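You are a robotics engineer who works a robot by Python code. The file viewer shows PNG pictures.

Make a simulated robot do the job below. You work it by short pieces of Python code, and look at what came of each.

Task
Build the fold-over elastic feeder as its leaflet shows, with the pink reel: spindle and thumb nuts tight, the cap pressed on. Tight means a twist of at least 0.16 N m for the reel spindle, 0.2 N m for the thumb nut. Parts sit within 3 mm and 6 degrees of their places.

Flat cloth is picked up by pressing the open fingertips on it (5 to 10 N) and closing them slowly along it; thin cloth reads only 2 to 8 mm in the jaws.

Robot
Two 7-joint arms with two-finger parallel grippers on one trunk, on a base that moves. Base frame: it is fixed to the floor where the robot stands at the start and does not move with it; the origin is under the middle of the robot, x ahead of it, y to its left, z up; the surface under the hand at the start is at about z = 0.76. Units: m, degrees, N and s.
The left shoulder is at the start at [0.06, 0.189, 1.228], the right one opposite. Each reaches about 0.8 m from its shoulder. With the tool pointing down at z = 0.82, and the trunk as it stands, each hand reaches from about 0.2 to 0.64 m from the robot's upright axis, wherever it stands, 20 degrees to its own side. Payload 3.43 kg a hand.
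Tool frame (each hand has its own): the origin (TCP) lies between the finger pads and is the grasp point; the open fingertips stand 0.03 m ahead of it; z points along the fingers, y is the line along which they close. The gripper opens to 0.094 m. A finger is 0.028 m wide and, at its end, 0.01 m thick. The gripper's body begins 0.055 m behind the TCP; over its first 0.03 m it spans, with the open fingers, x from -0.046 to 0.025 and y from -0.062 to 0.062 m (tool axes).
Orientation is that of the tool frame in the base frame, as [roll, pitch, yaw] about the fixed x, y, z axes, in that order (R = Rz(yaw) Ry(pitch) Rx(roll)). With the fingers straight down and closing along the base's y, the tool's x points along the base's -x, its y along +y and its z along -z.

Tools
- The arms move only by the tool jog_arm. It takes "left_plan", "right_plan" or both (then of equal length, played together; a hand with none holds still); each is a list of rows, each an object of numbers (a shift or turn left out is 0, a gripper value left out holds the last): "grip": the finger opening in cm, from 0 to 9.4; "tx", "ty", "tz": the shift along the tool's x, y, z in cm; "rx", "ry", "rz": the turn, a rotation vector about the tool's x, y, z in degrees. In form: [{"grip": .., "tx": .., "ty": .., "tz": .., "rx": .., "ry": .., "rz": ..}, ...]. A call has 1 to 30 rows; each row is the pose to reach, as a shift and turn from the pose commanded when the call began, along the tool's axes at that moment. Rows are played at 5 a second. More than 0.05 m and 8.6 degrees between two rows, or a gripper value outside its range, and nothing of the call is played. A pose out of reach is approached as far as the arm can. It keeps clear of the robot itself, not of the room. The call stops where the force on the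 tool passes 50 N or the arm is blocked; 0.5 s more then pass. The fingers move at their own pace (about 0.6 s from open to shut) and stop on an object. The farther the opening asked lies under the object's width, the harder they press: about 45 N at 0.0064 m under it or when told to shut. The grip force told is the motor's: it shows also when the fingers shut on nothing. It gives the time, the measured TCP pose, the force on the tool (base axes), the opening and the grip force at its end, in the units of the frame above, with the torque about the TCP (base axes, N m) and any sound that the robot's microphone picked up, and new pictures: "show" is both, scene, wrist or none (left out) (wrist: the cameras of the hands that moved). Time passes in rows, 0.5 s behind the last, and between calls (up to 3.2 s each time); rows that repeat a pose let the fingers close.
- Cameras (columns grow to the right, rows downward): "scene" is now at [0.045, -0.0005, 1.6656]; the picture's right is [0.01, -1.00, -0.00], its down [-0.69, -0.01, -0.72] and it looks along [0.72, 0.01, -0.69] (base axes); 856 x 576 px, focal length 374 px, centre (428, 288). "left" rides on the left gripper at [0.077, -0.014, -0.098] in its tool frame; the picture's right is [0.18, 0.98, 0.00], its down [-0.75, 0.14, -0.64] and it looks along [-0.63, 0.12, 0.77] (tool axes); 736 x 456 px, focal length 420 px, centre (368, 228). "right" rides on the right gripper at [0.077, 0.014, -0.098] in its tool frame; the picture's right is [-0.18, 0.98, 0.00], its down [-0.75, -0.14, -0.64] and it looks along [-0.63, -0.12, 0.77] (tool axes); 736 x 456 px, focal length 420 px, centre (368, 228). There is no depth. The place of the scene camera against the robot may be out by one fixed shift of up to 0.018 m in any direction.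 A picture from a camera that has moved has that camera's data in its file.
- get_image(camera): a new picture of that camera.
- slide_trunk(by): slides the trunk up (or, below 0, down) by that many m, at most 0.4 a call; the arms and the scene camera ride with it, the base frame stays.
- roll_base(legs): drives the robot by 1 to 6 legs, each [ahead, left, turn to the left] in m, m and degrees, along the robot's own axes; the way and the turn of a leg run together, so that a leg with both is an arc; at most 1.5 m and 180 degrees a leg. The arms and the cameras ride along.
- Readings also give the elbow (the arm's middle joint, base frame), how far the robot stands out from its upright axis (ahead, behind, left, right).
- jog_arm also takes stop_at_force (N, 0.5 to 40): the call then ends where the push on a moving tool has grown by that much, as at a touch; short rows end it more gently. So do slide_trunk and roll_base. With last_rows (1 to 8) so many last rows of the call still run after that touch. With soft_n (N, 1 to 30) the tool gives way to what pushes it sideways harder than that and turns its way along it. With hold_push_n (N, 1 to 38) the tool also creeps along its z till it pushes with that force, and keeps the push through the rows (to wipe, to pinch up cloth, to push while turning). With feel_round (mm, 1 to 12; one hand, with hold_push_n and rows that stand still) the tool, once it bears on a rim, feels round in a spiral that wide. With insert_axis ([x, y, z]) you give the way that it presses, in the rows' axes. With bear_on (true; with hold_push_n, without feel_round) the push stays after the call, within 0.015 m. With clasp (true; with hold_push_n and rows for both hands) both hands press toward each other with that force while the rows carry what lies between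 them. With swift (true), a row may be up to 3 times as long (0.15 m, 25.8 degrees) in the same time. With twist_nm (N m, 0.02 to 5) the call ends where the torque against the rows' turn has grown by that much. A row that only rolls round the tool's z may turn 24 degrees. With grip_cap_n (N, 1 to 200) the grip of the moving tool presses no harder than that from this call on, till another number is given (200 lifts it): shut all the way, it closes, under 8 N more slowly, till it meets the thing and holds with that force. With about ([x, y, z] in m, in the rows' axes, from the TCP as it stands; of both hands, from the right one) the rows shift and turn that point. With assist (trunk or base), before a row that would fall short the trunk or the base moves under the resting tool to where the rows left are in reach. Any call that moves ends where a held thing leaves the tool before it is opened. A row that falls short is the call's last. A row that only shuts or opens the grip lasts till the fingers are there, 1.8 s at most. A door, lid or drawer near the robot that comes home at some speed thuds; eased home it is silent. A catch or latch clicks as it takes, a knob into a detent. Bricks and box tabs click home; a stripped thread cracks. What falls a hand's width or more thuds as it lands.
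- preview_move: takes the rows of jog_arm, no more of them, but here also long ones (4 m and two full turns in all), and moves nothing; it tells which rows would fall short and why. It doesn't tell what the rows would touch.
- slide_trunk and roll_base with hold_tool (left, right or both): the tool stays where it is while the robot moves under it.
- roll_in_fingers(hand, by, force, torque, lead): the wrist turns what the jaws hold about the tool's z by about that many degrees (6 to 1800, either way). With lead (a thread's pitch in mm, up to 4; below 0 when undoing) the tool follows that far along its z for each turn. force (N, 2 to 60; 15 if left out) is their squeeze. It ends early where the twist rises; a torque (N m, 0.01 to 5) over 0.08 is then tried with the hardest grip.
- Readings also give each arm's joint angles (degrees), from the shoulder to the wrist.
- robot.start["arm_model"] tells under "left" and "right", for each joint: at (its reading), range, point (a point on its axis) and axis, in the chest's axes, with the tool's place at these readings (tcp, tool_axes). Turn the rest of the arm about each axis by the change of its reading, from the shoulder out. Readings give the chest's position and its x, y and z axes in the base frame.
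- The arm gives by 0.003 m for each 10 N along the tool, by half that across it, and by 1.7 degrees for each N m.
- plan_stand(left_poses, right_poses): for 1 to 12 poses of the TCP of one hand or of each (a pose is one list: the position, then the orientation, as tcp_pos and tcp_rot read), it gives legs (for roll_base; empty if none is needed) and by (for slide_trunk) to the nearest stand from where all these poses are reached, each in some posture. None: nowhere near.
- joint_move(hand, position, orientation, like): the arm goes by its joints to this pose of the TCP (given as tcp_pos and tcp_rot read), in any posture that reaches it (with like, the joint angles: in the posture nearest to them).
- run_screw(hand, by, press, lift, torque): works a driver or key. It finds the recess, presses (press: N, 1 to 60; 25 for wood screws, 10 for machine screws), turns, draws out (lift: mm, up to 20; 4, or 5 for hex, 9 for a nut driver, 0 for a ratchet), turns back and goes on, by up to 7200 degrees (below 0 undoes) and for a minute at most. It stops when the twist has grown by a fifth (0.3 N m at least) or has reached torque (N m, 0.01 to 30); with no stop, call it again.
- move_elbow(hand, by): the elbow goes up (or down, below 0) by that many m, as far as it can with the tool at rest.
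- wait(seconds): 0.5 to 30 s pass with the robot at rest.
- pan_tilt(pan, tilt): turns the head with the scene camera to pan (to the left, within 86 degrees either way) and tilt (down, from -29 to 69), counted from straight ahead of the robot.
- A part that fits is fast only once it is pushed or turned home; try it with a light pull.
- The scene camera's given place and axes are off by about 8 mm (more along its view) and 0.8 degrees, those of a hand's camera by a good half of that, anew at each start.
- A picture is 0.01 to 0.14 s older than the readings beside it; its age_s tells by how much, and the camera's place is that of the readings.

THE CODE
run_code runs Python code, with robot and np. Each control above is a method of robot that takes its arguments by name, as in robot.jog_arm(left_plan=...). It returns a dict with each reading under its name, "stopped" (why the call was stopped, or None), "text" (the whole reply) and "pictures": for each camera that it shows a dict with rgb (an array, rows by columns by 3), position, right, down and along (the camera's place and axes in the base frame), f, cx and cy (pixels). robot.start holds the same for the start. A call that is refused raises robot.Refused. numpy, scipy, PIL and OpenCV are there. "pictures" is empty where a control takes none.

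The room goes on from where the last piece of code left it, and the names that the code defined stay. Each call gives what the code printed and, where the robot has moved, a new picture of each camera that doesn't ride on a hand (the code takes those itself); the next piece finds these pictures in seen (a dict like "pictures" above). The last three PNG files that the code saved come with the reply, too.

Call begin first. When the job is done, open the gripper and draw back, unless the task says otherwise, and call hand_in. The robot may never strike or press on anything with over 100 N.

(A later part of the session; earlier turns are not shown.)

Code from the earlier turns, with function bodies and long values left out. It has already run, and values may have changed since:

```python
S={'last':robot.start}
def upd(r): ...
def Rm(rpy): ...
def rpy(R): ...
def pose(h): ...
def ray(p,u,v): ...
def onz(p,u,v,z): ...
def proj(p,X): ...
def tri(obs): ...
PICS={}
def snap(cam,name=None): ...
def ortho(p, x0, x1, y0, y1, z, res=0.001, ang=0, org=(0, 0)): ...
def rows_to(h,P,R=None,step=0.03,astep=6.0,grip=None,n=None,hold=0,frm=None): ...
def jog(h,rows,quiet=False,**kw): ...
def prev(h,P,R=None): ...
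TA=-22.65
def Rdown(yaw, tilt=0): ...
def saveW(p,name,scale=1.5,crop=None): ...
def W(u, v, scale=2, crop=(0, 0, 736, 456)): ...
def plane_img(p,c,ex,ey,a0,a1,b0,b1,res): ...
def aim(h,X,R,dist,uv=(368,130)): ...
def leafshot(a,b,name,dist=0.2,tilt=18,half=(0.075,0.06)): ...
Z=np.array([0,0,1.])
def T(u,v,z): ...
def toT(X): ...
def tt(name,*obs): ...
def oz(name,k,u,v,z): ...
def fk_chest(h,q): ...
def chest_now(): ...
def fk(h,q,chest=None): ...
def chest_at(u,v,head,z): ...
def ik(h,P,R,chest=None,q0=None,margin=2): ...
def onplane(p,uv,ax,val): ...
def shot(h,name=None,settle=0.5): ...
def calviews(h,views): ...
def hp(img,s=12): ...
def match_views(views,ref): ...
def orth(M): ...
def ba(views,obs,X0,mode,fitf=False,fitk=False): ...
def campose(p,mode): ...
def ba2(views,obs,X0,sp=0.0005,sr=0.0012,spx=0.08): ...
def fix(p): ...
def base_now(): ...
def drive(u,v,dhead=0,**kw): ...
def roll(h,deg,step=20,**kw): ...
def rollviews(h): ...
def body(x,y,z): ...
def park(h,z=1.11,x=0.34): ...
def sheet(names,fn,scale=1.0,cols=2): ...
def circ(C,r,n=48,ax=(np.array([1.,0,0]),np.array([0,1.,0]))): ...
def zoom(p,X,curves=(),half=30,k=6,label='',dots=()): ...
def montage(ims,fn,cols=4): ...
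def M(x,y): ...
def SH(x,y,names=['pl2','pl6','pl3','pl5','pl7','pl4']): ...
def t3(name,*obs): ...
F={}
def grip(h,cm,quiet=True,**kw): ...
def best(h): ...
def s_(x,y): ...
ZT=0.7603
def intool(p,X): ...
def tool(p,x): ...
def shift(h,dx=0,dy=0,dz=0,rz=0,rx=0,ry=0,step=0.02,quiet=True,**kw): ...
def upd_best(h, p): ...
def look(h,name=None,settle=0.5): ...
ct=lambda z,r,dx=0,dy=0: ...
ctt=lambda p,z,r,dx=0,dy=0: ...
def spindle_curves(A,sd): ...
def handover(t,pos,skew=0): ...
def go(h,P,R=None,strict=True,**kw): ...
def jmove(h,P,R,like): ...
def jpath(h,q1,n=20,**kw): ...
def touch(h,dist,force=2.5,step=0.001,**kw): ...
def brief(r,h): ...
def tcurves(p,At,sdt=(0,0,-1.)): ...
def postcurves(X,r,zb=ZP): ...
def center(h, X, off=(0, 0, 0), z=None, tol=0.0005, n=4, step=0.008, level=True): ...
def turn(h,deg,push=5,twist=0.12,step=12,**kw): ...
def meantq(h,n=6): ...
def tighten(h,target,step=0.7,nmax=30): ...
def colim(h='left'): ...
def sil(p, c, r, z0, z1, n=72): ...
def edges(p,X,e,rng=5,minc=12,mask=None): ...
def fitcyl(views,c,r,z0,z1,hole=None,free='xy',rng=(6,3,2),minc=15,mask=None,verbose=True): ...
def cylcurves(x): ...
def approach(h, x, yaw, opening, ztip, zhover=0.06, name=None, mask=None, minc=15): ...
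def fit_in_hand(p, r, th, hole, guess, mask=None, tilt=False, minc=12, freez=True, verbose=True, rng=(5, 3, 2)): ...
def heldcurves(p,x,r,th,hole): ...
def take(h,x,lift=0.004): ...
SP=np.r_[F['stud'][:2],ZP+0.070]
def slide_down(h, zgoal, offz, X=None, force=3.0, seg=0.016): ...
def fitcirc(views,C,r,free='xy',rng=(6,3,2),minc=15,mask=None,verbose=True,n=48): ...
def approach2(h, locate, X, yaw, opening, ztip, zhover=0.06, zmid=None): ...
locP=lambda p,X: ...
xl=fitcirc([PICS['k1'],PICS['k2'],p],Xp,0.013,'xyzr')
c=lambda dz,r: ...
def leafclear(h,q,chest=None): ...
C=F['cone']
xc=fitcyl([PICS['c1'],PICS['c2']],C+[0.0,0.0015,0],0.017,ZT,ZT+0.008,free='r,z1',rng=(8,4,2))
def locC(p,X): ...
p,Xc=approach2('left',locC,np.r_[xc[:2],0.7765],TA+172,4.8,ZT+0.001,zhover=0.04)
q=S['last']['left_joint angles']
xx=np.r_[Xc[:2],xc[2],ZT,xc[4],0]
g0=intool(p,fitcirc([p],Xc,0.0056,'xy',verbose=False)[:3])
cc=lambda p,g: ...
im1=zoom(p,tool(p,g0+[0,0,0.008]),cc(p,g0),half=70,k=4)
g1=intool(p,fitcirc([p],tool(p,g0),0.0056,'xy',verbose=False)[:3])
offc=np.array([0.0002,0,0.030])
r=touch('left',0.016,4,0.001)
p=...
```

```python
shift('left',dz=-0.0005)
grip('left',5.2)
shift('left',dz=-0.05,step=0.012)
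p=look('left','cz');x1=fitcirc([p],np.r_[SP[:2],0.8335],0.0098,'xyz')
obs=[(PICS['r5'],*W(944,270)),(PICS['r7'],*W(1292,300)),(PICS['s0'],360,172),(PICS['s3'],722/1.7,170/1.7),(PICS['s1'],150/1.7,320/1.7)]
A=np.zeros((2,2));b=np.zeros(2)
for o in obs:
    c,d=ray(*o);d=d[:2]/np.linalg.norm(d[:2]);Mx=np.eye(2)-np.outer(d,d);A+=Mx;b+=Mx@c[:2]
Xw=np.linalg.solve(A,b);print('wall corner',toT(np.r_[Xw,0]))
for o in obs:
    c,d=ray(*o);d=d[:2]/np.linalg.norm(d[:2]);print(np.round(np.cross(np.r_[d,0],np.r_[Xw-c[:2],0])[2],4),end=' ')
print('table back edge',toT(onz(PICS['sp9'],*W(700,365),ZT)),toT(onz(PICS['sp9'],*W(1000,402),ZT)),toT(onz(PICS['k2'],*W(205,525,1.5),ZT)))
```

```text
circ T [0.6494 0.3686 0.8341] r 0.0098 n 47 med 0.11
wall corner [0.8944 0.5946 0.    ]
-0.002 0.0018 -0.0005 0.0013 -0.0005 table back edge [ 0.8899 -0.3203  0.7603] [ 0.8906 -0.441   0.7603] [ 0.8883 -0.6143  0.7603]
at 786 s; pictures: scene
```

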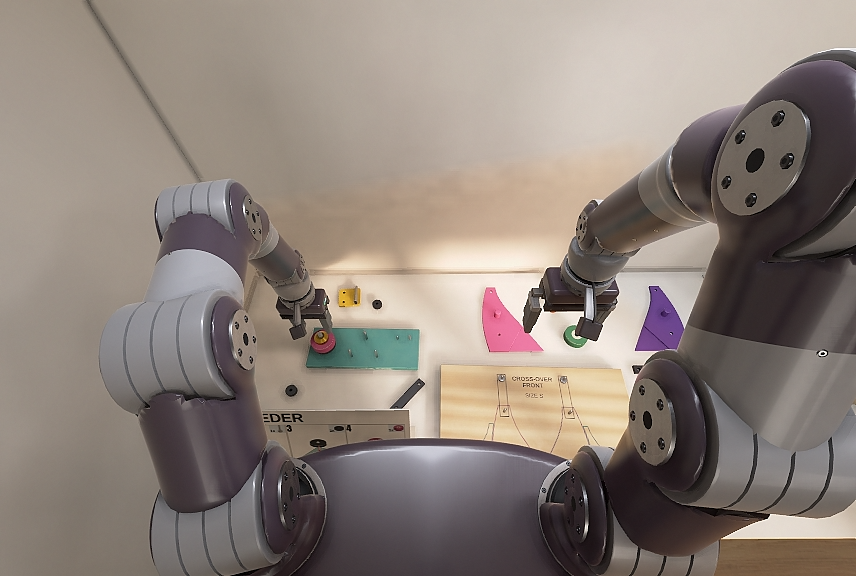

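```python
go('left',T(0.63,0.33,1.0),Rdown(TA),quiet=True)
go('left',body(0.42,0.19,1.06),Rdown(TA),quiet=True)
drive(0.215,-0.43)
Rt=Rdown(TA,22)
go('left',T(0.74,-0.24,0.95),Rdown(TA,5),quiet=True);print(S['last']['left_joint angles'])
go('left',T(0.80,-0.24,0.88),Rdown(TA,15),quiet=True);print(S['last']['left_joint angles'])
look('left','cp1')
go('left',T(0.832,-0.24,0.835),Rt,quiet=True,grip=4.0,step=0.015,stop_at_force=5);print(S['last']['left_joint angles'])
p=look('left','cp2');saveW(p,'b.png',1.5)
xk=fitcyl([PICS[v] for v in ('cp1','cp2','sq1','sp4')],F['cap'],0.009,ZT,0.774,free='r,z1')
montage([zoom(PICS[v],[xk[0],xk[1],0.768],cylcurves(xk),half=40,k=6,label=v) for v in ('cp1','cp2','sq1')],'a.png')
```

```text
base T [ 0.2157 -0.4304  0.    ] head-TA -0.5500000000000007 stop None chest z 1.2361 []
[0.5, 42.5, 30.7, 75.1, 0.1, 27.0, -0.1]
[0.6, 58.5, 28.8, 60.9, 0.6, 16.9, -0.6]
[0.5, 69.6, 27.0, 51.9, -0.2, 9.3, -0.1]
fit T [ 0.8588 -0.2398  0.7752] r 0.0086 z0 0.7603 hole 0.0 n 264 med 0.5
at 799 s; pictures: scene, b.png, a.png
```

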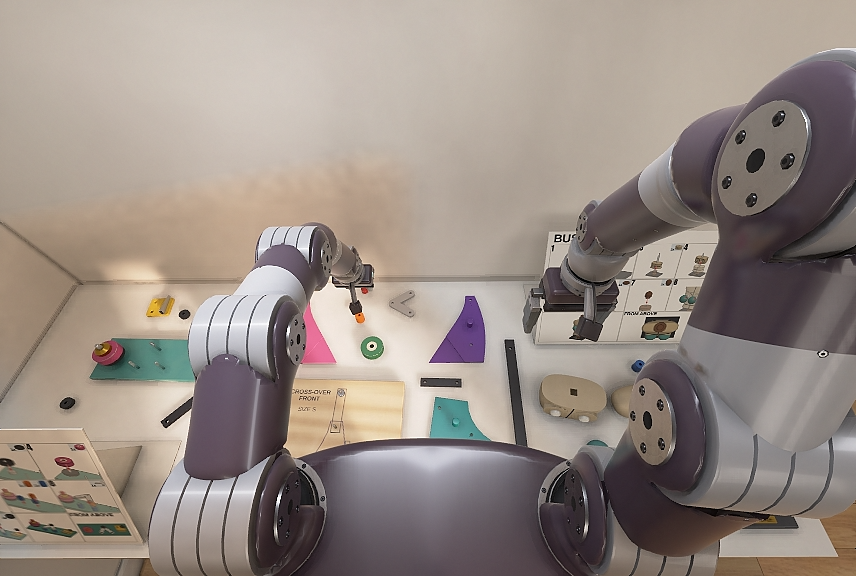

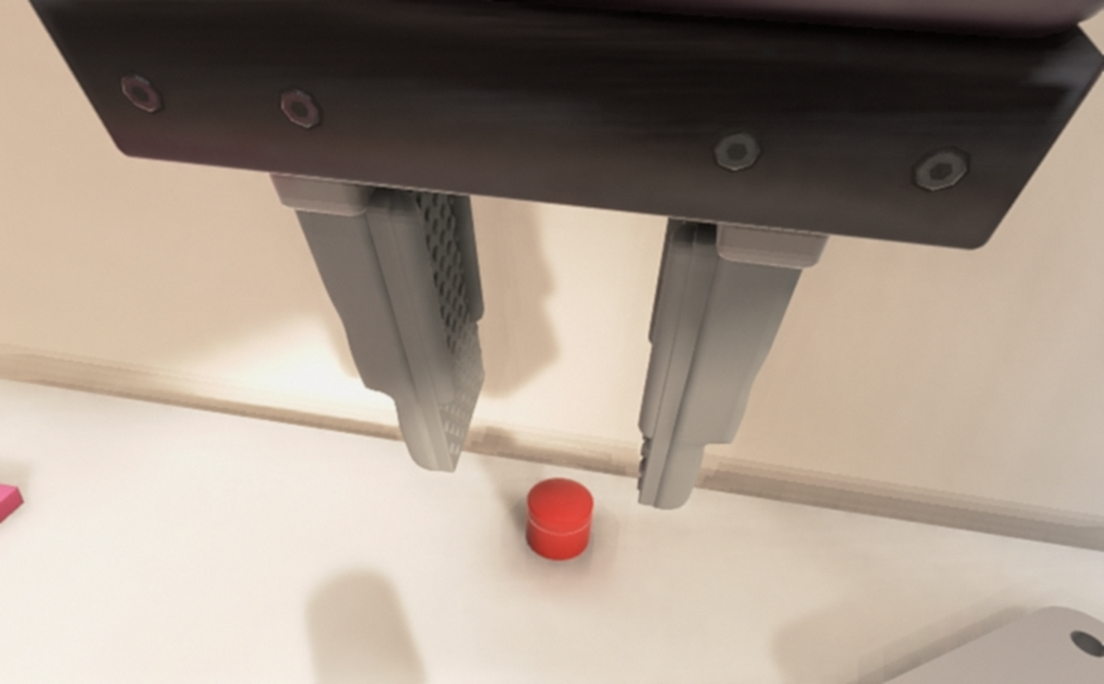

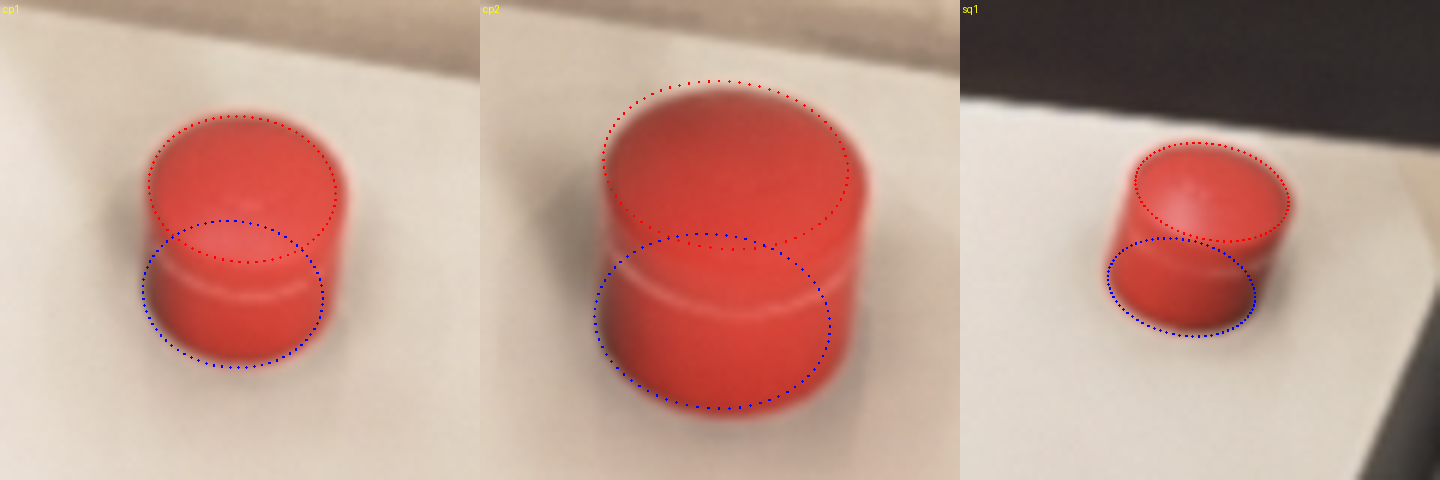

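```python
xk=fitcyl([p],xk[:2],0.009,ZT,0.7745,free='z1')
G=np.r_[xk[:2],ZT+0.0105]
go('left',G-Rt@[0,0,0.024+0.018],Rt,step=0.008,quiet=True,stop_at_force=4)
p=look('left');xk=fitcyl([p],xk[:2],0.009,ZT,xk[4]);G=np.r_[xk[:2],ZT+0.0105]
d=intool(p,G)-[0,0,0.024];print(d)
r=shift('left',*d,step=0.003,stop_at_force=4,quiet=False)
p=look('left','cp3');xk=fitcyl([p],xk[:2],0.009,ZT,xk[4]);G=np.r_[xk[:2],ZT+0.0105];print(intool(p,G),S['last']['left_mean force'],S['last']['left_joint angles'])
saveW(p,'b.png',1.5)
```

```text
fit T [ 0.8584 -0.2406  0.7747] r 0.009 z0 0.7603 hole 0.0 n 72 med 0.11
fit T [ 0.8595 -0.2396  0.7747] r 0.009 z0 0.7603 hole 0.0 n 72 med 0.1
[-0.      0.0001  0.0171]
l t 802.1 T [0.8503, -0.24, 0.7931] rot [179.8, 22.0, 157.2] F [0.6, -1.1, -1.0] Tq [-0.01, 0.01, -0.02] w 0.0397 gf 0.1 j7 0.1  
fit T [ 0.8598 -0.2401  0.7747] r 0.009 z0 0.7603 hole 0.0 n 72 med 0.15
[-0.      0.0003  0.0246] [-0.22, 0.11, 0.15] [0.4, 83.6, 19.9, 40.4, -0.4, 13.9, 0.2]
at 803 s; pictures: scene, b.png
```

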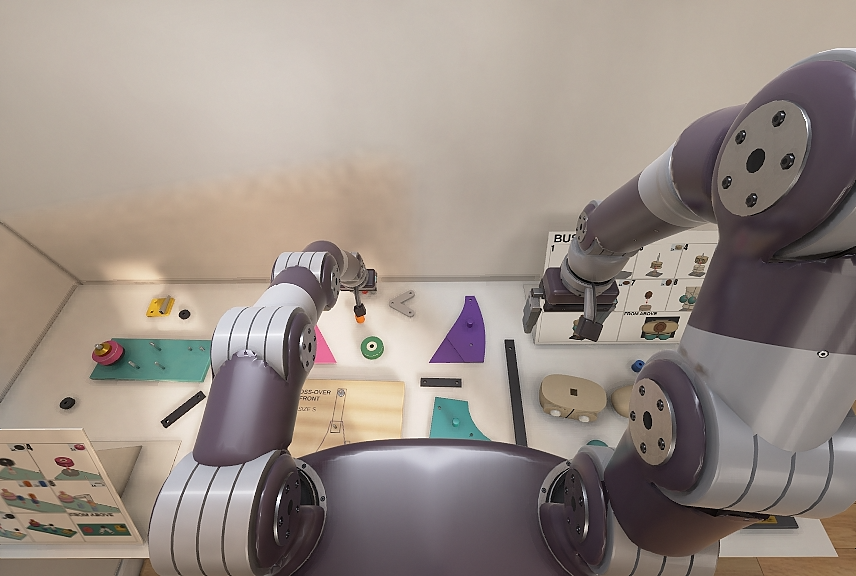

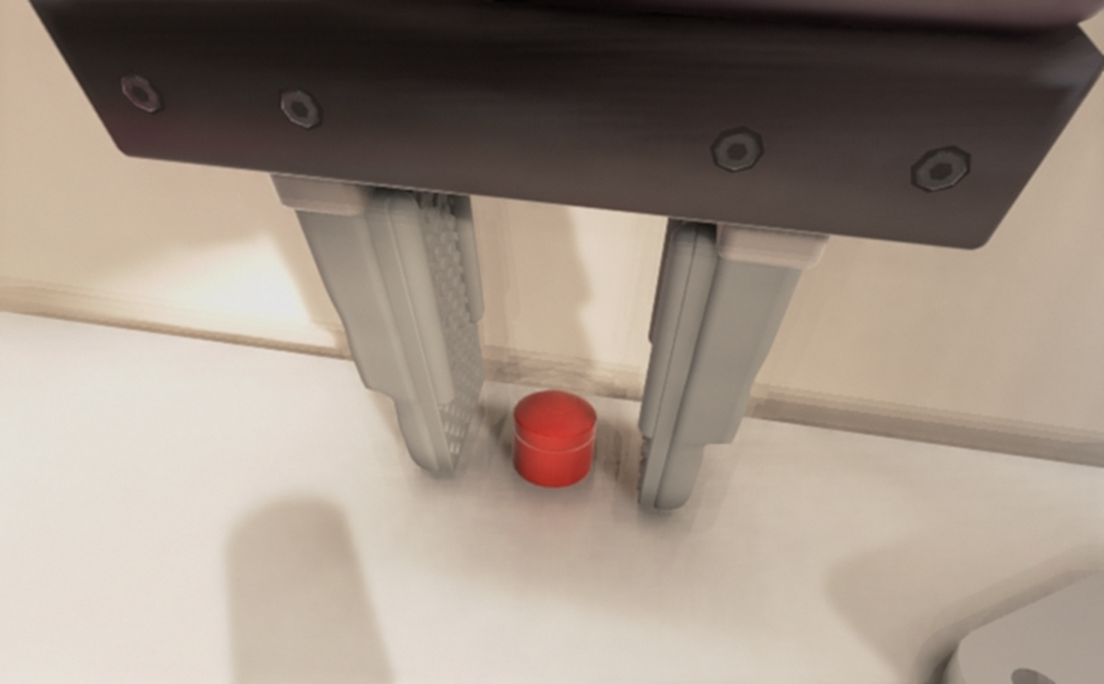

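```python
def wshift(h,d,**kw):
    return shift(h,*(pose(h)[1].T@np.asarray(d,float)),**kw)
grip('left',2.1);grip('left',0,quiet=False)
p=look('left');zcap=p['P'][2];im1=zoom(p,tool(p,[0,0,0.026]),[],half=50,k=4)
wshift('left',[0,0,0.004],step=0.001,quiet=False)
p=look('left',None,1.0);im2=zoom(p,tool(p,[0,0,0.026]),[],half=50,k=4)
assert S['last']['left_gripper_width']>0.014
wshift('left',T(-0.01,0,0.05),step=0.006,quiet=False)
r=upd(robot.roll_base(legs=[[-0.145,0,0],[0,-0.125,0]]));brief(r,'left')
p=look('left');im3=zoom(p,tool(p,[0,0,0.026]),[],half=50,k=4)
print('cap over',toT(tool(p,[0,0,0.0246])))
montage([im1,im2,im3],'a.png');saveW(p,'b.png',1.5)
```

```text
l t 804.2 T [0.8502, -0.2401, 0.7929] rot [179.8, 21.8, 157.1] F [-0.2, -0.2, 0.1] Tq [0.02, -0.01, -0.04] w 0.0176 gf 44.9 j7 0.2  
l t 806.0 T [0.8509, -0.2418, 0.7968] rot [179.8, 21.8, 157.1] F [-0.4, -0.8, 0.4] Tq [0.03, -0.01, -0.03] w 0.0176 gf 45.0 j7 0.2  
l t 809.2 T [0.8389, -0.2418, 0.8477] rot [179.8, 21.8, 157.1] F [-0.1, 0.3, -0.6] Tq [0.02, 0.0, 0.0] w 0.0176 gf 45.3 j7 0.1  
l t 811.9 T [0.6938, -0.365, 0.8476] rot [180.0, 22.1, 157.2] F [-0.4, -0.1, -0.1] Tq [-0.02, 0.02, 0.01] w 0.0176 gf 45.0 j7 -0.9  
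cap over [ 0.7027 -0.3629  0.8245]
at 812 s; pictures: scene, a.png, b.png
```

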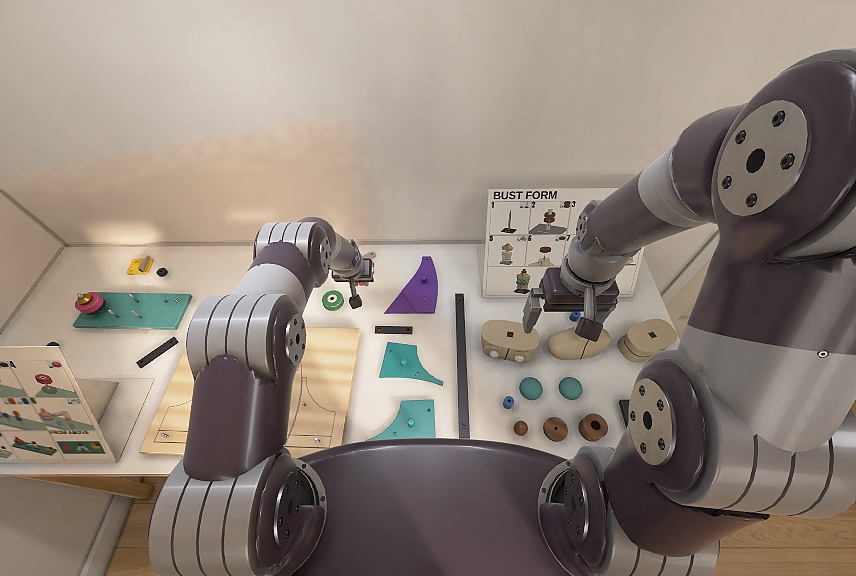

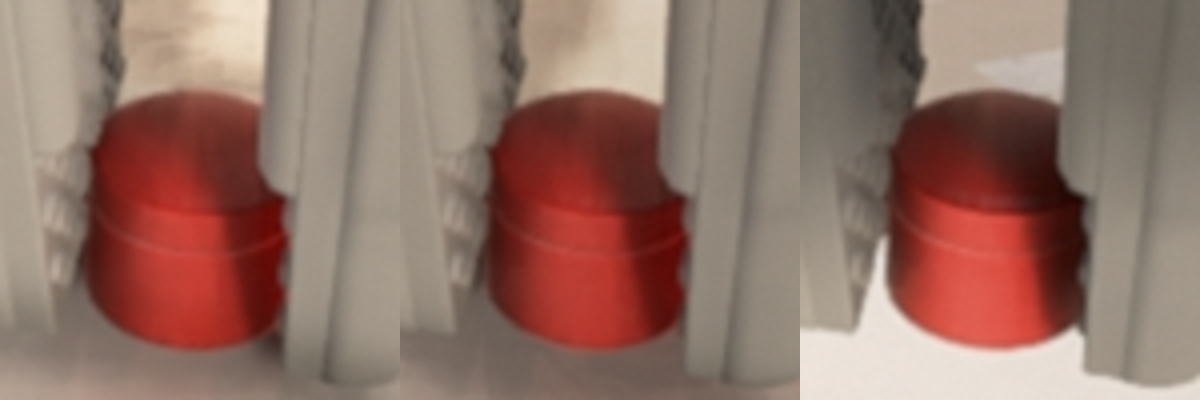

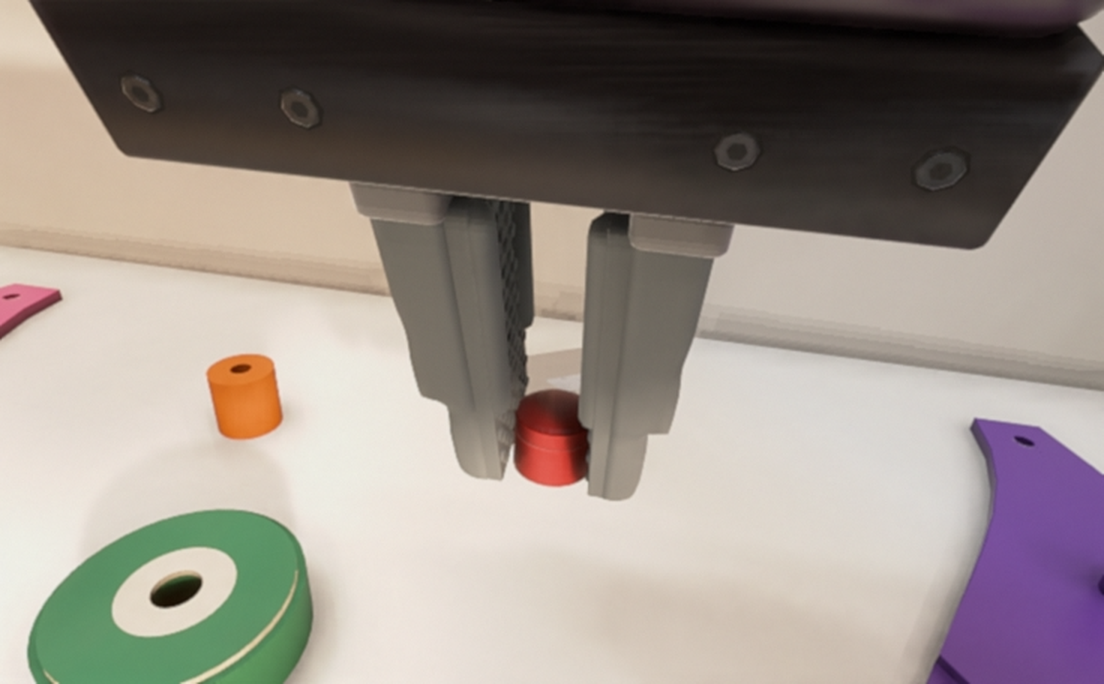

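```python
def wtouch(h,dist,force=2.5,step=0.001):
    dv=pose(h)[1].T@np.array([0,0,-dist]);n=int(min(30,np.ceil(dist/step)))
    return jog(h,[dict(zip(('tx','ty','tz'),map(float,100*dv*(i+1)/n))) for i in range(n)],stop_at_force=force)
wshift('left',[0,0,zcap+0.007-p['P'][2]],step=0.008,stop_at_force=4,quiet=False)
wtouch('left',0.011,2.5,0.0007)
p=look('left');Xk=tool(p,[0,0,0.0246]);print(toT(Xk))
grip('left',2.3);grip('left',3.6)
wshift('left',[0,0,0.05],step=0.01)
go('left',T(0.64,toT(Xk)[1],0.88),Rdown(TA),quiet=True);print(S['last']['left_joint angles'])
r=upd(robot.roll_base(legs=[[0.10,0,0]]));brief(r,'left')
def locK(p,X):
    x=fitcyl([p],X[:2],0.009,ZT,0.7747,verbose=False);return np.r_[x[:2],0.7747]
p,Xk=approach2('left',locK,np.r_[Xk[:2],0.7747],TA,3.6,ZT+0.0025,zhover=0.04)
montage([zoom(p,Xk-Z*0.007,cylcurves(np.r_[Xk[:2],0.009,ZT,0.7747,0]),half=80,k=4)],'a.png')
```

```text
l t 814.6 T [0.6936, -0.3628, 0.7999] rot [180.0, 22.0, 157.2] F [0.7, -0.5, -0.4] Tq [-0.01, 0.0, 0.02] w 0.0176 gf 45.1 j7 -1.0  
l t 817.7 T [0.6939, -0.3637, 0.7921] rot [180.0, 22.1, 157.2] F [0.5, -0.3, 0.6] Tq [0.0, -0.04, 0.02] w 0.0176 gf 45.1 j7 -0.9 | STOP: stopped in row 13 (left hand): the force on the tool changed by as much as was asked; the commanded pose now l 
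[ 0.7032 -0.3637  0.77  ]
[0.2, 66.7, 20.1, 53.5, -0.1, 39.7, 0.1]
l t 824.4 T [0.7401, -0.3657, 0.8814] rot [179.9, -0.1, 157.1] F [-0.4, -0.2, 0.4] Tq [-0.02, -0.03, -0.03] w 0.0354 gf 0.0 j7 0.1  
  off mm [-0.04 -0.27] z 0.8176 tilt [-0.3   0.19]
  off mm [0.08 0.18] z 0.8086 tilt [ 0.39 -0.32]
  off mm [0.15 0.29] z 0.793 tilt [-0.07 -0.39]
final off [ 0.14  0.28 18.28] z 0.7929843408192263 [-0.23, -0.28, -0.07]
at 831 s; pictures: scene, a.png
```

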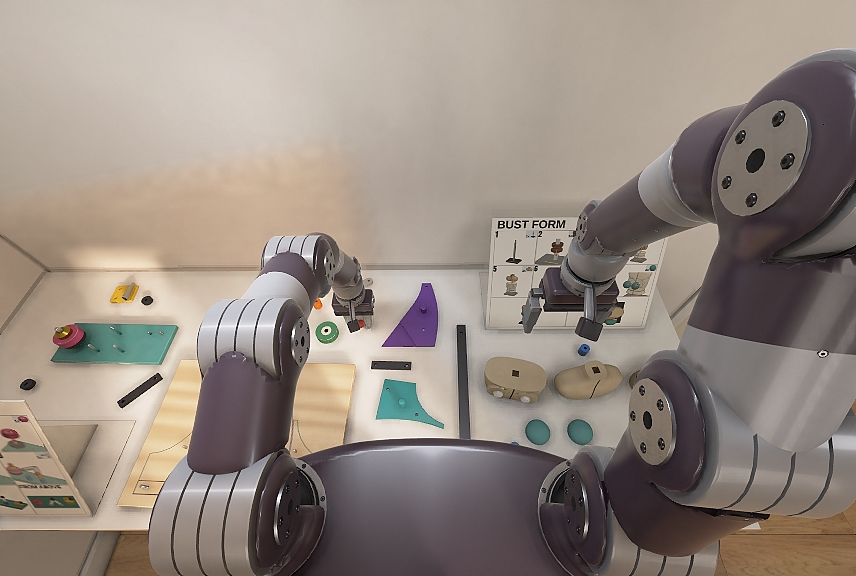

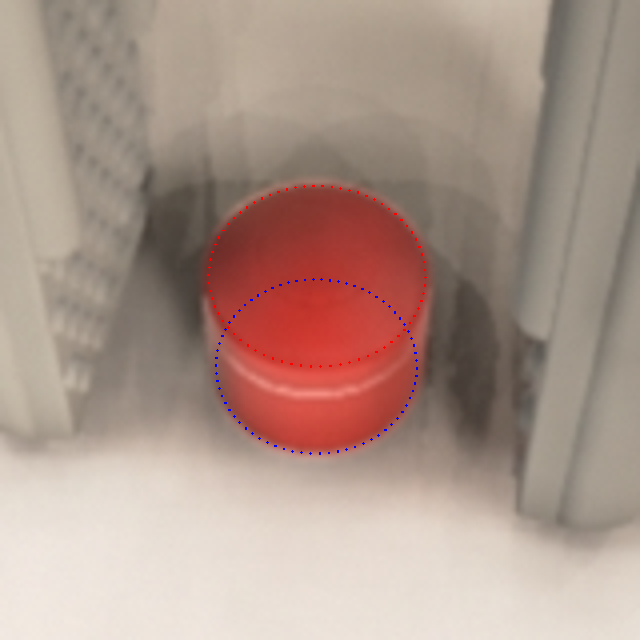

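```python
grip('left',2.1);grip('left',0,quiet=False)
p=look('left');gk=np.array([0.0001,0,p['P'][2]-0.7747]);print(gk)
im1=zoom(p,tool(p,[0,0,0.026]),heldcurves(p,gk,0.009,0.0144,0),half=50,k=4)
shift('left',dz=-0.004,step=0.001,quiet=False)
shift('left',dz=-0.05,step=0.008)
go('left',body(0.42,0.19,1.05),Rdown(TA),step=0.02,quiet=True)
drive(0.195,0.10)
go('left',T(0.645,0.36,1.0),Rdown(TA),step=0.02,quiet=True)
go('left',np.r_[SP[:2],0.915],Rdown(TA),step=0.015,quiet=True)
p=look('left','ci0');im2=zoom(p,tool(p,[0,0,0.026]),heldcurves(p,gk,0.009,0.0144,0),half=50,k=4)
im3=zoom(p,SP-Z*0.005,[circ(SP,0.003),circ(SP-Z*0.013,0.0098),circ(SP-Z*0.0205,0.017)],half=50,k=4)
montage([im1,im2,im3],'a.png')
x1=fitcirc([p],np.r_[SP[:2],0.8337],0.0098,'xy')
```

```text
l t 832.4 T [0.7036, -0.3646, 0.7931] rot [-180.0, 0.3, 157.8] F [0.1, -0.4, -0.6] Tq [-0.03, -0.04, 0.02] w 0.0174 gf 45.3 j7 0.5  
[0.0001 0.     0.0181]
l t 834.0 T [0.7026, -0.3641, 0.7958] rot [-180.0, 0.4, 157.8] F [0.2, -0.1, 0.8] Tq [0.01, -0.01, 0.0] w 0.0174 gf 45.0 j7 0.5  
base T [0.2013 0.1008 0.    ] head-TA -0.45000000000000284 stop None chest z 1.2359 []
circ T [0.6498 0.368  0.8337] r 0.0098 n 46 med 0.16
at 846 s; pictures: scene, a.png
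```

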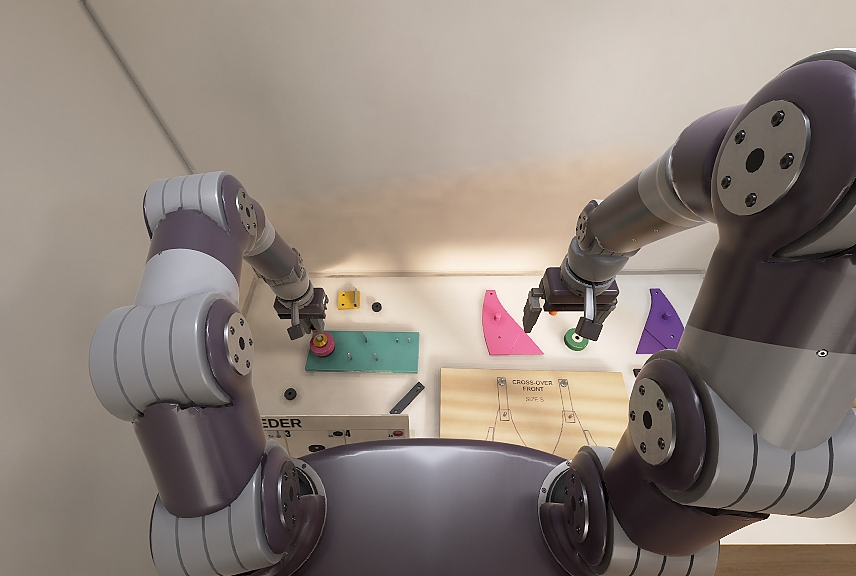

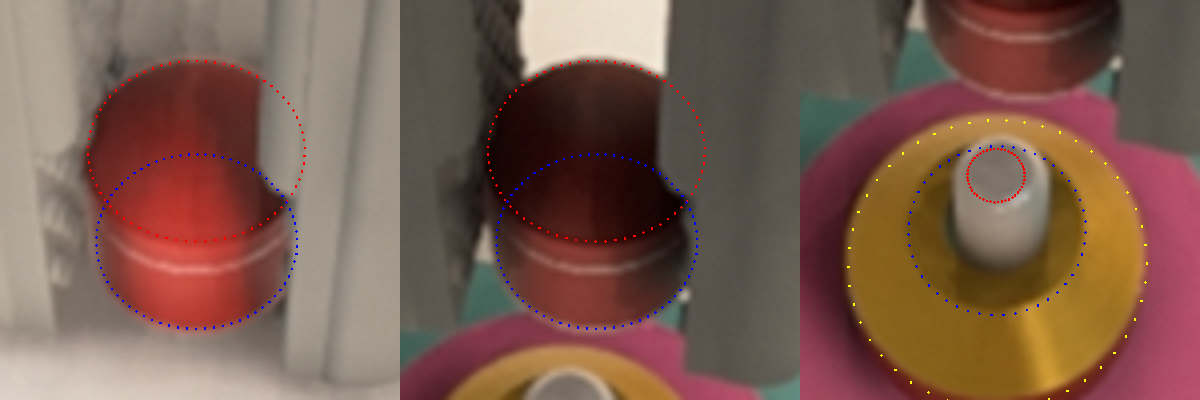

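```python
SP[:2]=T(0.6495,0.3675,0)[:2]
offk=np.array([0.0001,0,gk[2]+0.0144])
p=center('left',SP,offk,z=SP[2]+offk[2]+0.003,tol=0.0005,n=4)
r=touch('left',0.018,3,0.0007)
p=look('left','ci1');print('bottom',p['P'][2]-offk[2],'tip',SP[2],S['last']['left_mean force'],intool(p,SP))
montage([zoom(p,tool(p,[0,0,0.03]),heldcurves(p,gk,0.009,0.0144,0),half=80,k=4)],'a.png')
```

```text
centre err mm [-0.11  0.2 ] z 0.8827 tilt 0.05 iters 3
l t 855.5 T [0.6492, 0.3678, 0.868] rot [180.0, 0.1, 157.4] F [0.1, -0.6, 0.4] Tq [-0.03, -0.04, -0.01] w 0.0174 gf 45.5 j7 -11.7 | STOP: stopped in row 24 (left hand): the force on the tool changed by as much as was asked; the commanded pose now l 
bottom 0.8356179648443731 tip 0.8468 [0.35, -0.32, 0.76] [-0.001   0.0002  0.0213]
at 856 s; pictures: scene, a.png
```

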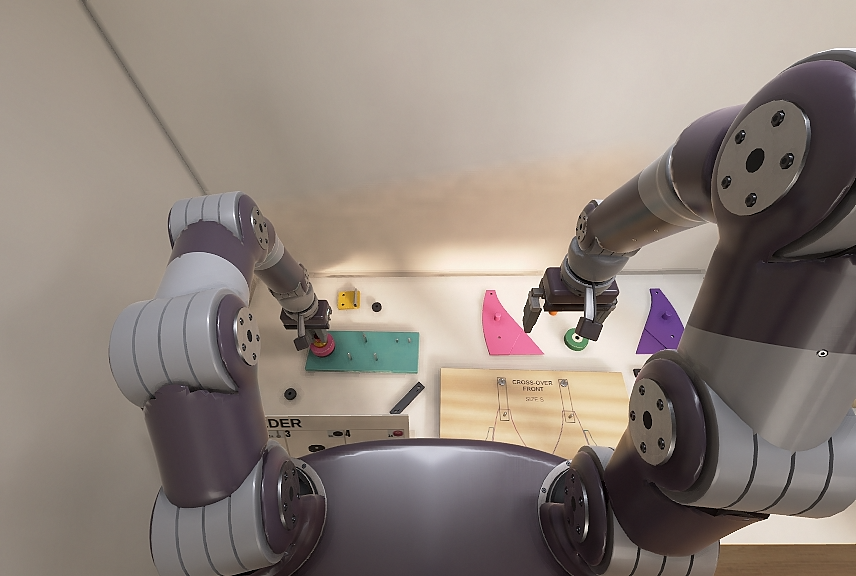

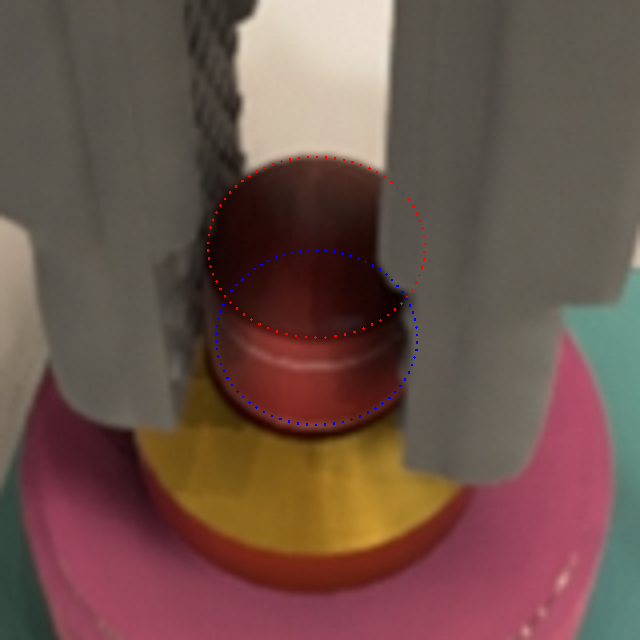

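```python
for fN in (10,20):
    r=jog('left',[dict(tz=0)]*10,hold_push_n=fN)
    p=look('left');print(fN,'bottom',round(p['P'][2]-offk[2],4),S['last']['left_mean force'])
    x1=fitcirc([p],np.r_[SP[:2],0.8262],0.017,'xy',verbose=False,mask=lambda p,q,X,e:(e@p['R'][:,0])>0.7)
print(r['text'])
montage([zoom(p,tool(p,[0,0,0.03]),heldcurves(p,gk,0.009,0.0144,0),half=80,k=4)],'a.png')
```

```text
l t 858.2 T [0.6496, 0.3676, 0.8678] rot [180.0, 0.1, 157.4] F [-1.6, 1.1, 10.1] Tq [-0.02, 0.07, 0.08] w 0.0174 gf 45.2 j7 -11.7  heard: snap
10 bottom 0.8354 [-0.82, 0.89, 10.42]
l t 860.9 T [0.6495, 0.3676, 0.8677] rot [179.8, 0.2, 157.5] F [-2.9, 2.0, 19.7] Tq [-0.01, 0.06, -0.03] w 0.0174 gf 45.4 j7 -11.7  
20 bottom 0.8356 [-2.45, 1.97, 19.81]
t: 860.9
left_tcp_pos: [0.741, 0.0891, 0.8677]
left_tcp_rot: [179.8, 0.2, 157.5]
left_wrist_force: [-2.9, 2.0, 19.7]
left_mean force: [-2.44, 1.63, 19.14]
left_torque: [-0.01, 0.06, -0.03]
left_gripper_width: 0.0174
left_grasp_force: 45.4
left_joint angles: [12.3, 48.8, 36.7, 76.4, -0.1, 17.9, -11.7]
left_elbow: [0.6259, 0.11, 1.3194]
right_tcp_pos: [0.4519, -0.3171, 1.113]
right_tcp_rot: [179.6, -0.1, 157.1]
right_wrist_force: [0.5, 0.6, -0.1]
right_mean force: [-0.14, 0.21, 0.0]
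right_torque: [0.02, -0.02, 0.01]
right_gripper_width: 0.0936
right_grasp_force: 0.1
right_joint angles: [5.0, 12.6, 5.5, 131.0, 0.4, 31.1, -5.7]
right_elbow: [0.3044, -0.2368, 1.5332]
left joints allow a turn about the tool's z of: [160.0, -180.0]
trunk travel left (down, up): [-0.809, 0.181]
robot x, y, heading: [0.2246, 0.0154, -23.1]
stands out: [0.495, 0.259, 0.321, 0.276]
chest position: [0.2201, 0.0142, 1.2362]
chest axes: [[0.9193, -0.3936, 0.0005], [0.3936, 0.9193, 0.0007], [-0.0007, -0.0004, 1.0]]
head pan, tilt: [0.0, 54.9]
at 861 s; pictures: scene, a.png
```

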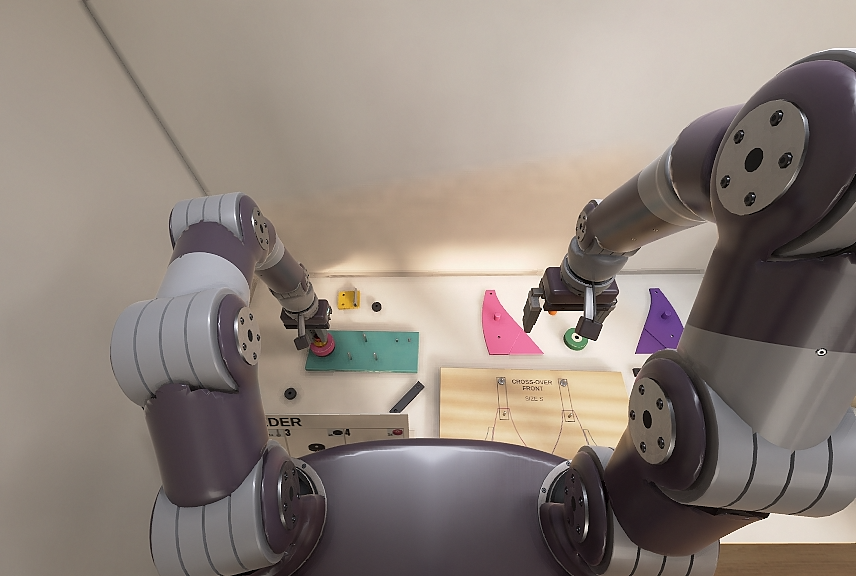

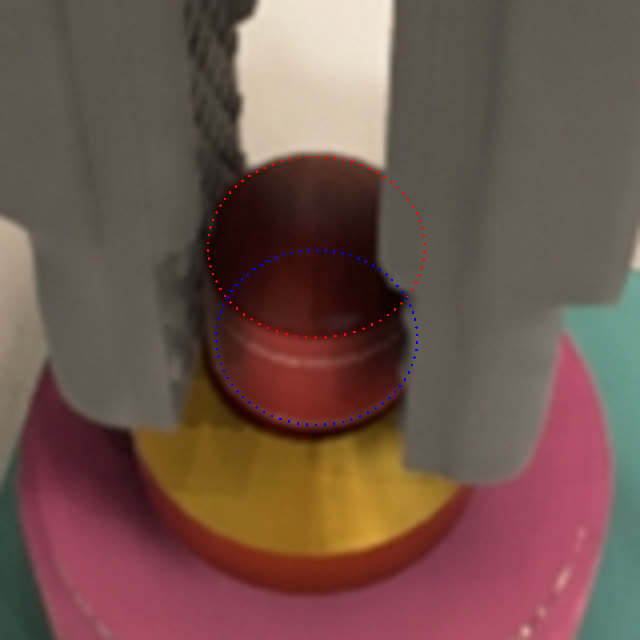

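```python
shift('left',dz=-0.004,step=0.002)
for i in range(14):
    r=upd(robot.wait(seconds=0.5));f=r['left_mean force'];print(f,r['left_tcp_pos'][2])
    if f[2]<-1.6: break
    r=shift('left',dz=-(0.001 if f[2]>4 else 0.0004))
    if 'heard' in r['text']: brief(r,'left')
p=look('left');print('bottom',round(p['P'][2]-offk[2],4))
shift('left',dz=0.0007)
r=grip('left',2.4,quiet=False);grip('left',5.0)
shift('left',dz=-0.04,step=0.01)
p=look('left','kp');saveW(p,'a.png',1.5)
xk2=fitcyl([p],SP[:2],0.009,0.8354,0.8498)
```

```text
[-1.41, 0.97, 9.82] 0.8677
[-0.87, -0.06, 7.77] 0.8676
[-0.85, 0.16, 5.64] 0.8678
[-0.05, -0.75, 2.54] 0.868
[0.37, -0.79, 2.62] 0.868
[0.6, -0.48, -0.65] 0.868
[0.44, -1.08, -0.2] 0.868
[0.09, -1.08, -0.67] 0.868
[0.5, -1.46, -3.16] 0.868
bottom 0.8355
l t 871.1 T [0.6496, 0.3677, 0.8681] rot [180.0, -0.1, 157.4] F [-0.1, -0.5, -0.5] Tq [-0.01, 0.04, -0.01] w 0.0237 gf 0.0 j7 -11.7  
fit T [0.6492 0.368  0.8498] r 0.009 z0 0.8354 hole 0.0 n 63 med 0.62
at 874 s; pictures: scene, a.png
```

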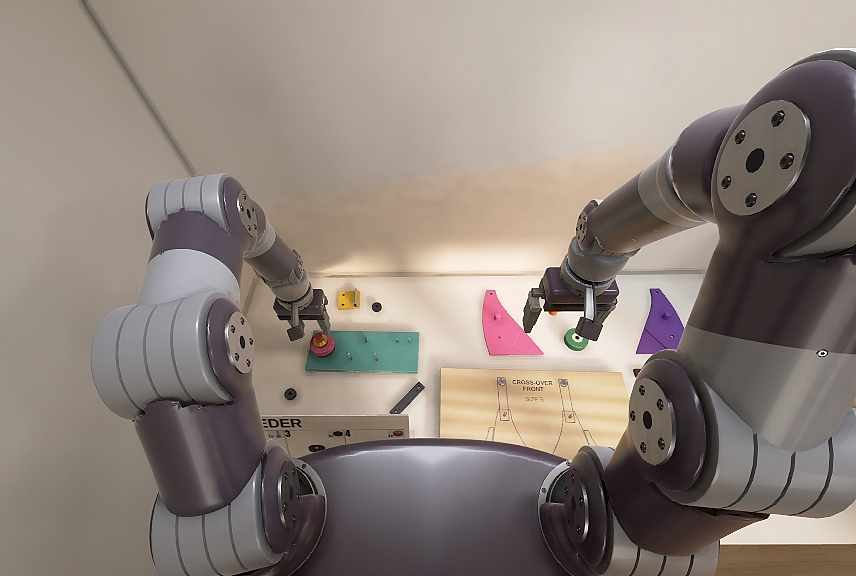

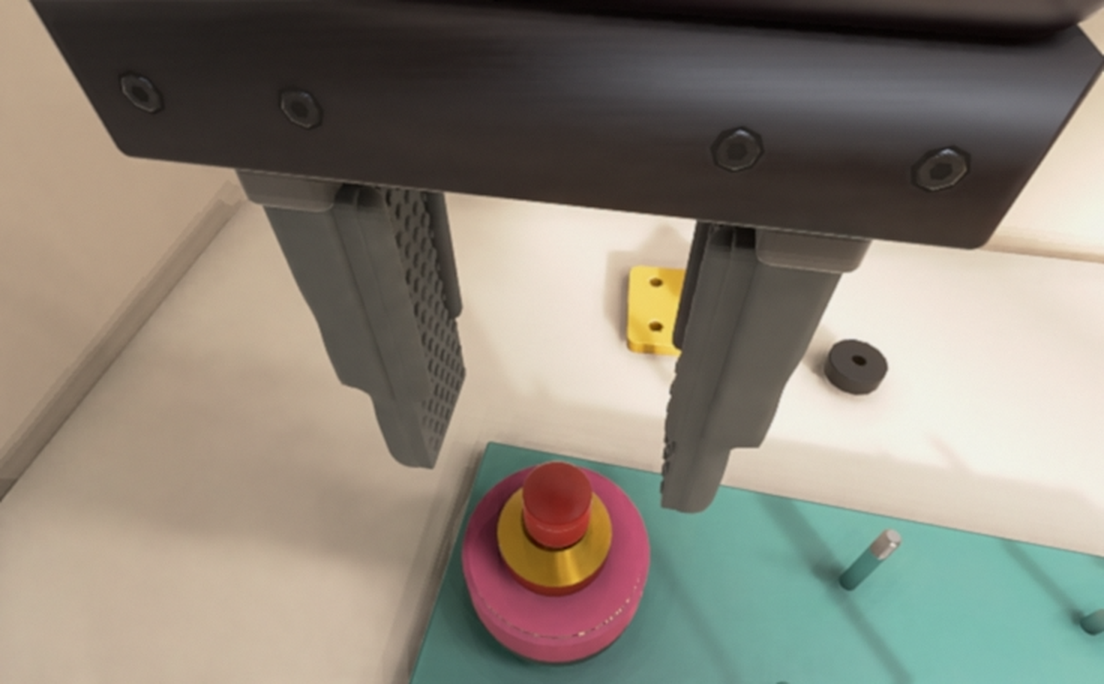

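```python
go('left',T(0.63,0.33,1.0),Rdown(TA),quiet=True)
go('left',body(0.40,0.19,1.08),Rdown(TA),quiet=True,grip=9.4)
drive(0.17,-0.62)
go('right',T(0.60,-0.92,1.0),Rdown(TA),quiet=True);look('right','b1')
go('right',T(0.60,-0.87,0.98),Rdown(TA-75),quiet=True);look('right','b2')
sheet(['b1','b2'],'a.png',1.6,1)
print(S['last']['right_joint angles'],S['last']['stands out'])
```

```text
base T [ 0.169  -0.6262  0.    ] head-TA -0.45000000000000284 stop None chest z 1.2358 []
[7.9, 40.3, 11.9, 107.3, 0.2, 20.2, 66.2] [0.499, 0.26, 0.264, 0.289]
at 887 s; pictures: scene, a.png
```

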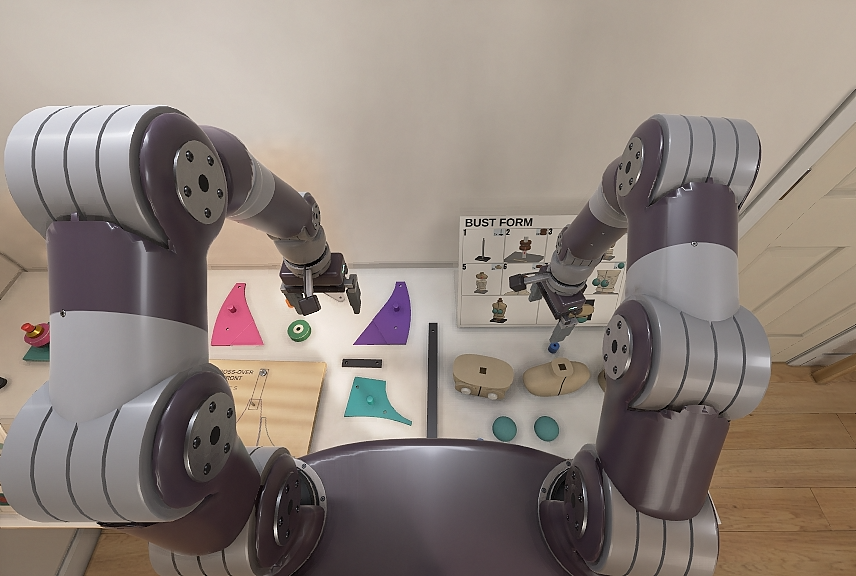

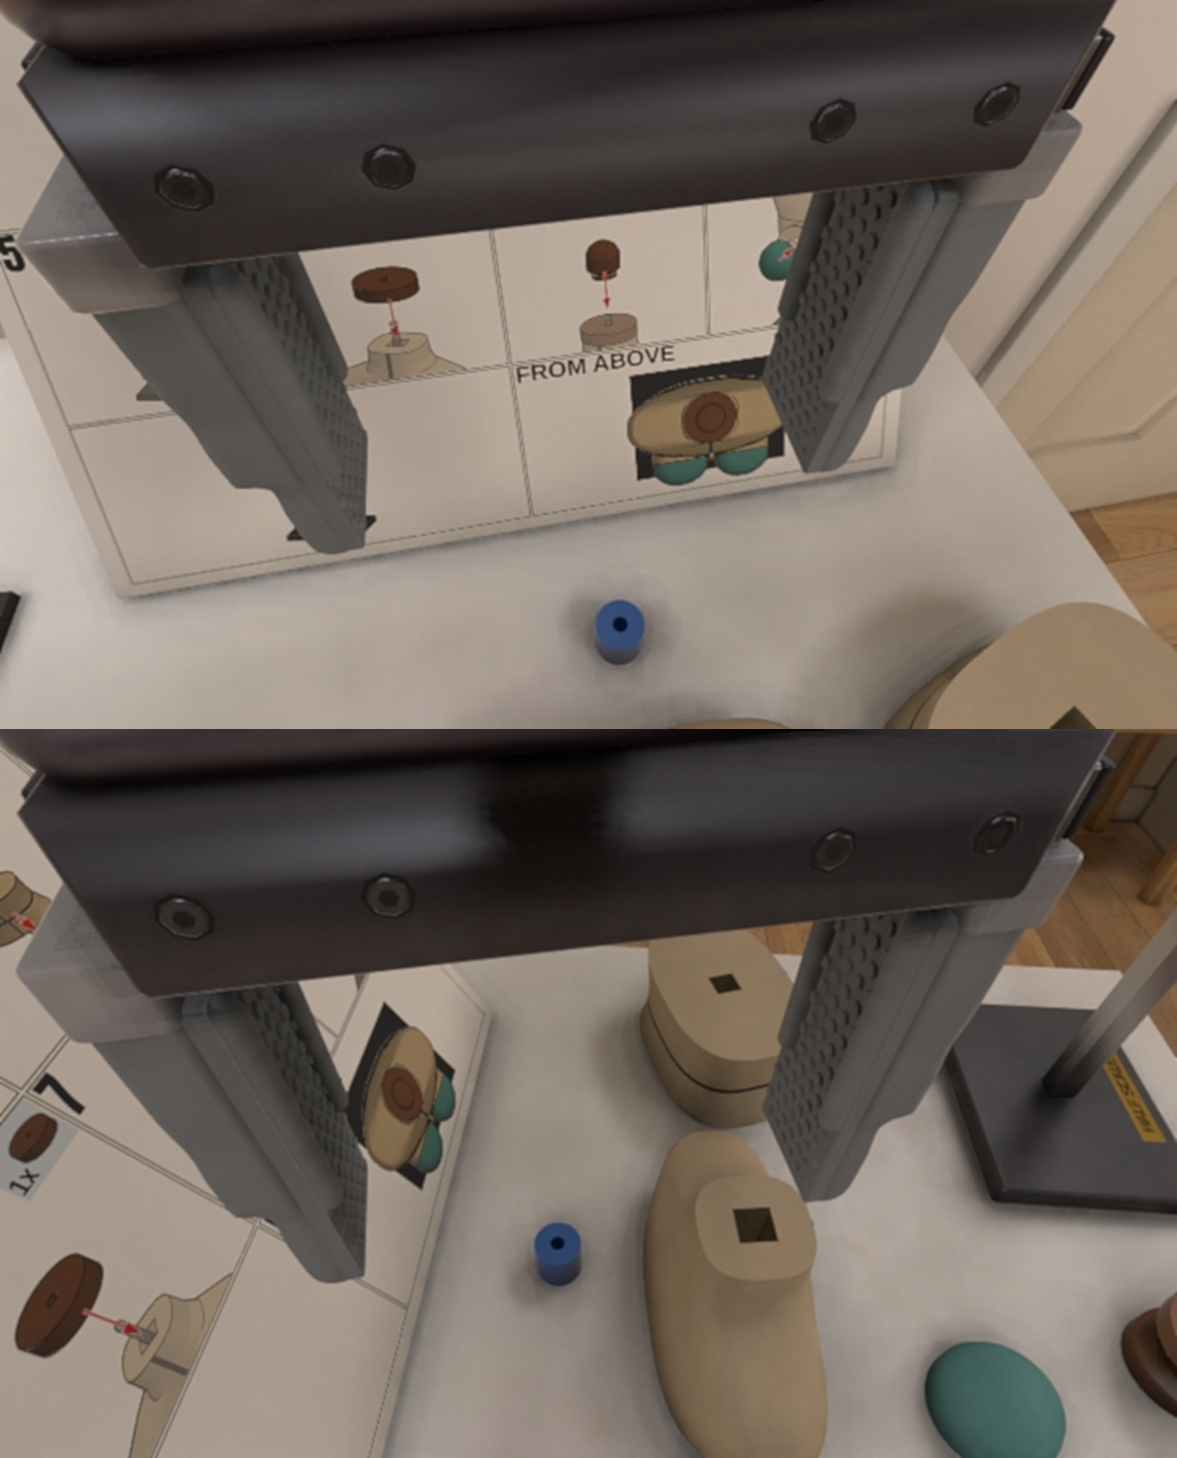

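```python
b1=lambda x,y:(PICS['b1'],*W(x,y,1.6));b2=lambda x,y:(PICS['b2'],*W(x,y-729,1.6))
B2=t3('blue2',b1(620,624),b2(557,1243))
N=t3('neck',b2(755,1225),(PICS['r1'],*W(1389,336)))
print('hip',toT(onz(*b2(725,983),0.83)),'neck edge',toT(onz(*b2(697,1215),N[2])),'shoulder edge',toT(onz(*b2(645,1280),0.78)))
print('leaf edge',toT(onz(*b1(530,530),ZT)))
xb=fitcyl([PICS['b1'],PICS['b2']],B2,0.011,ZT,0.784,hole=0.0035,free='r,z1,h')
```

```text
blue2 T [ 0.6202 -0.9396  0.7829] [[-0.2, 0.8], [-0.6, -0.5]]
neck T [ 0.5384 -0.9225  0.8442] [[0.4, -0.4], [-0.4, 0.0]]
hip [ 0.5401 -1.0824  0.83  ] neck edge [ 0.5607 -0.9255  0.8442] shoulder edge [ 0.5774 -0.9256  0.78  ]
leaf edge [ 0.685  -0.9043  0.7603]
fit T [ 0.6197 -0.9395  0.7816] r 0.0117 z0 0.7603 hole 0.0033 n 190 med 0.44
at 887 s; pictures: none, as the robot has not moved
```

```python
go('right',T(0.62,-0.94,0.90),Rdown(TA),quiet=True,grip=4.2);look('right','b3')
go('right',T(0.62,-0.94,0.845),Rdown(TA),quiet=True,step=0.012,stop_at_force=4);look('right','b4')
xb=fitcyl([PICS[v] for v in ('b2','b3','b4')],xb[:2],0.0115,ZT-0.0007,0.783,hole=0.0035,free='r,z1,h')
montage([zoom(PICS[v],[xb[0],xb[1],0.772],cylcurves(xb),half=50,k=5,label=v) for v in ('b3','b4')],'a.png')
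```

```text
fit T [ 0.62   -0.9399  0.7816] r 0.0118 z0 0.7596 hole 0.0033 n 270 med 0.44
at 893 s; pictures: scene, a.png
```

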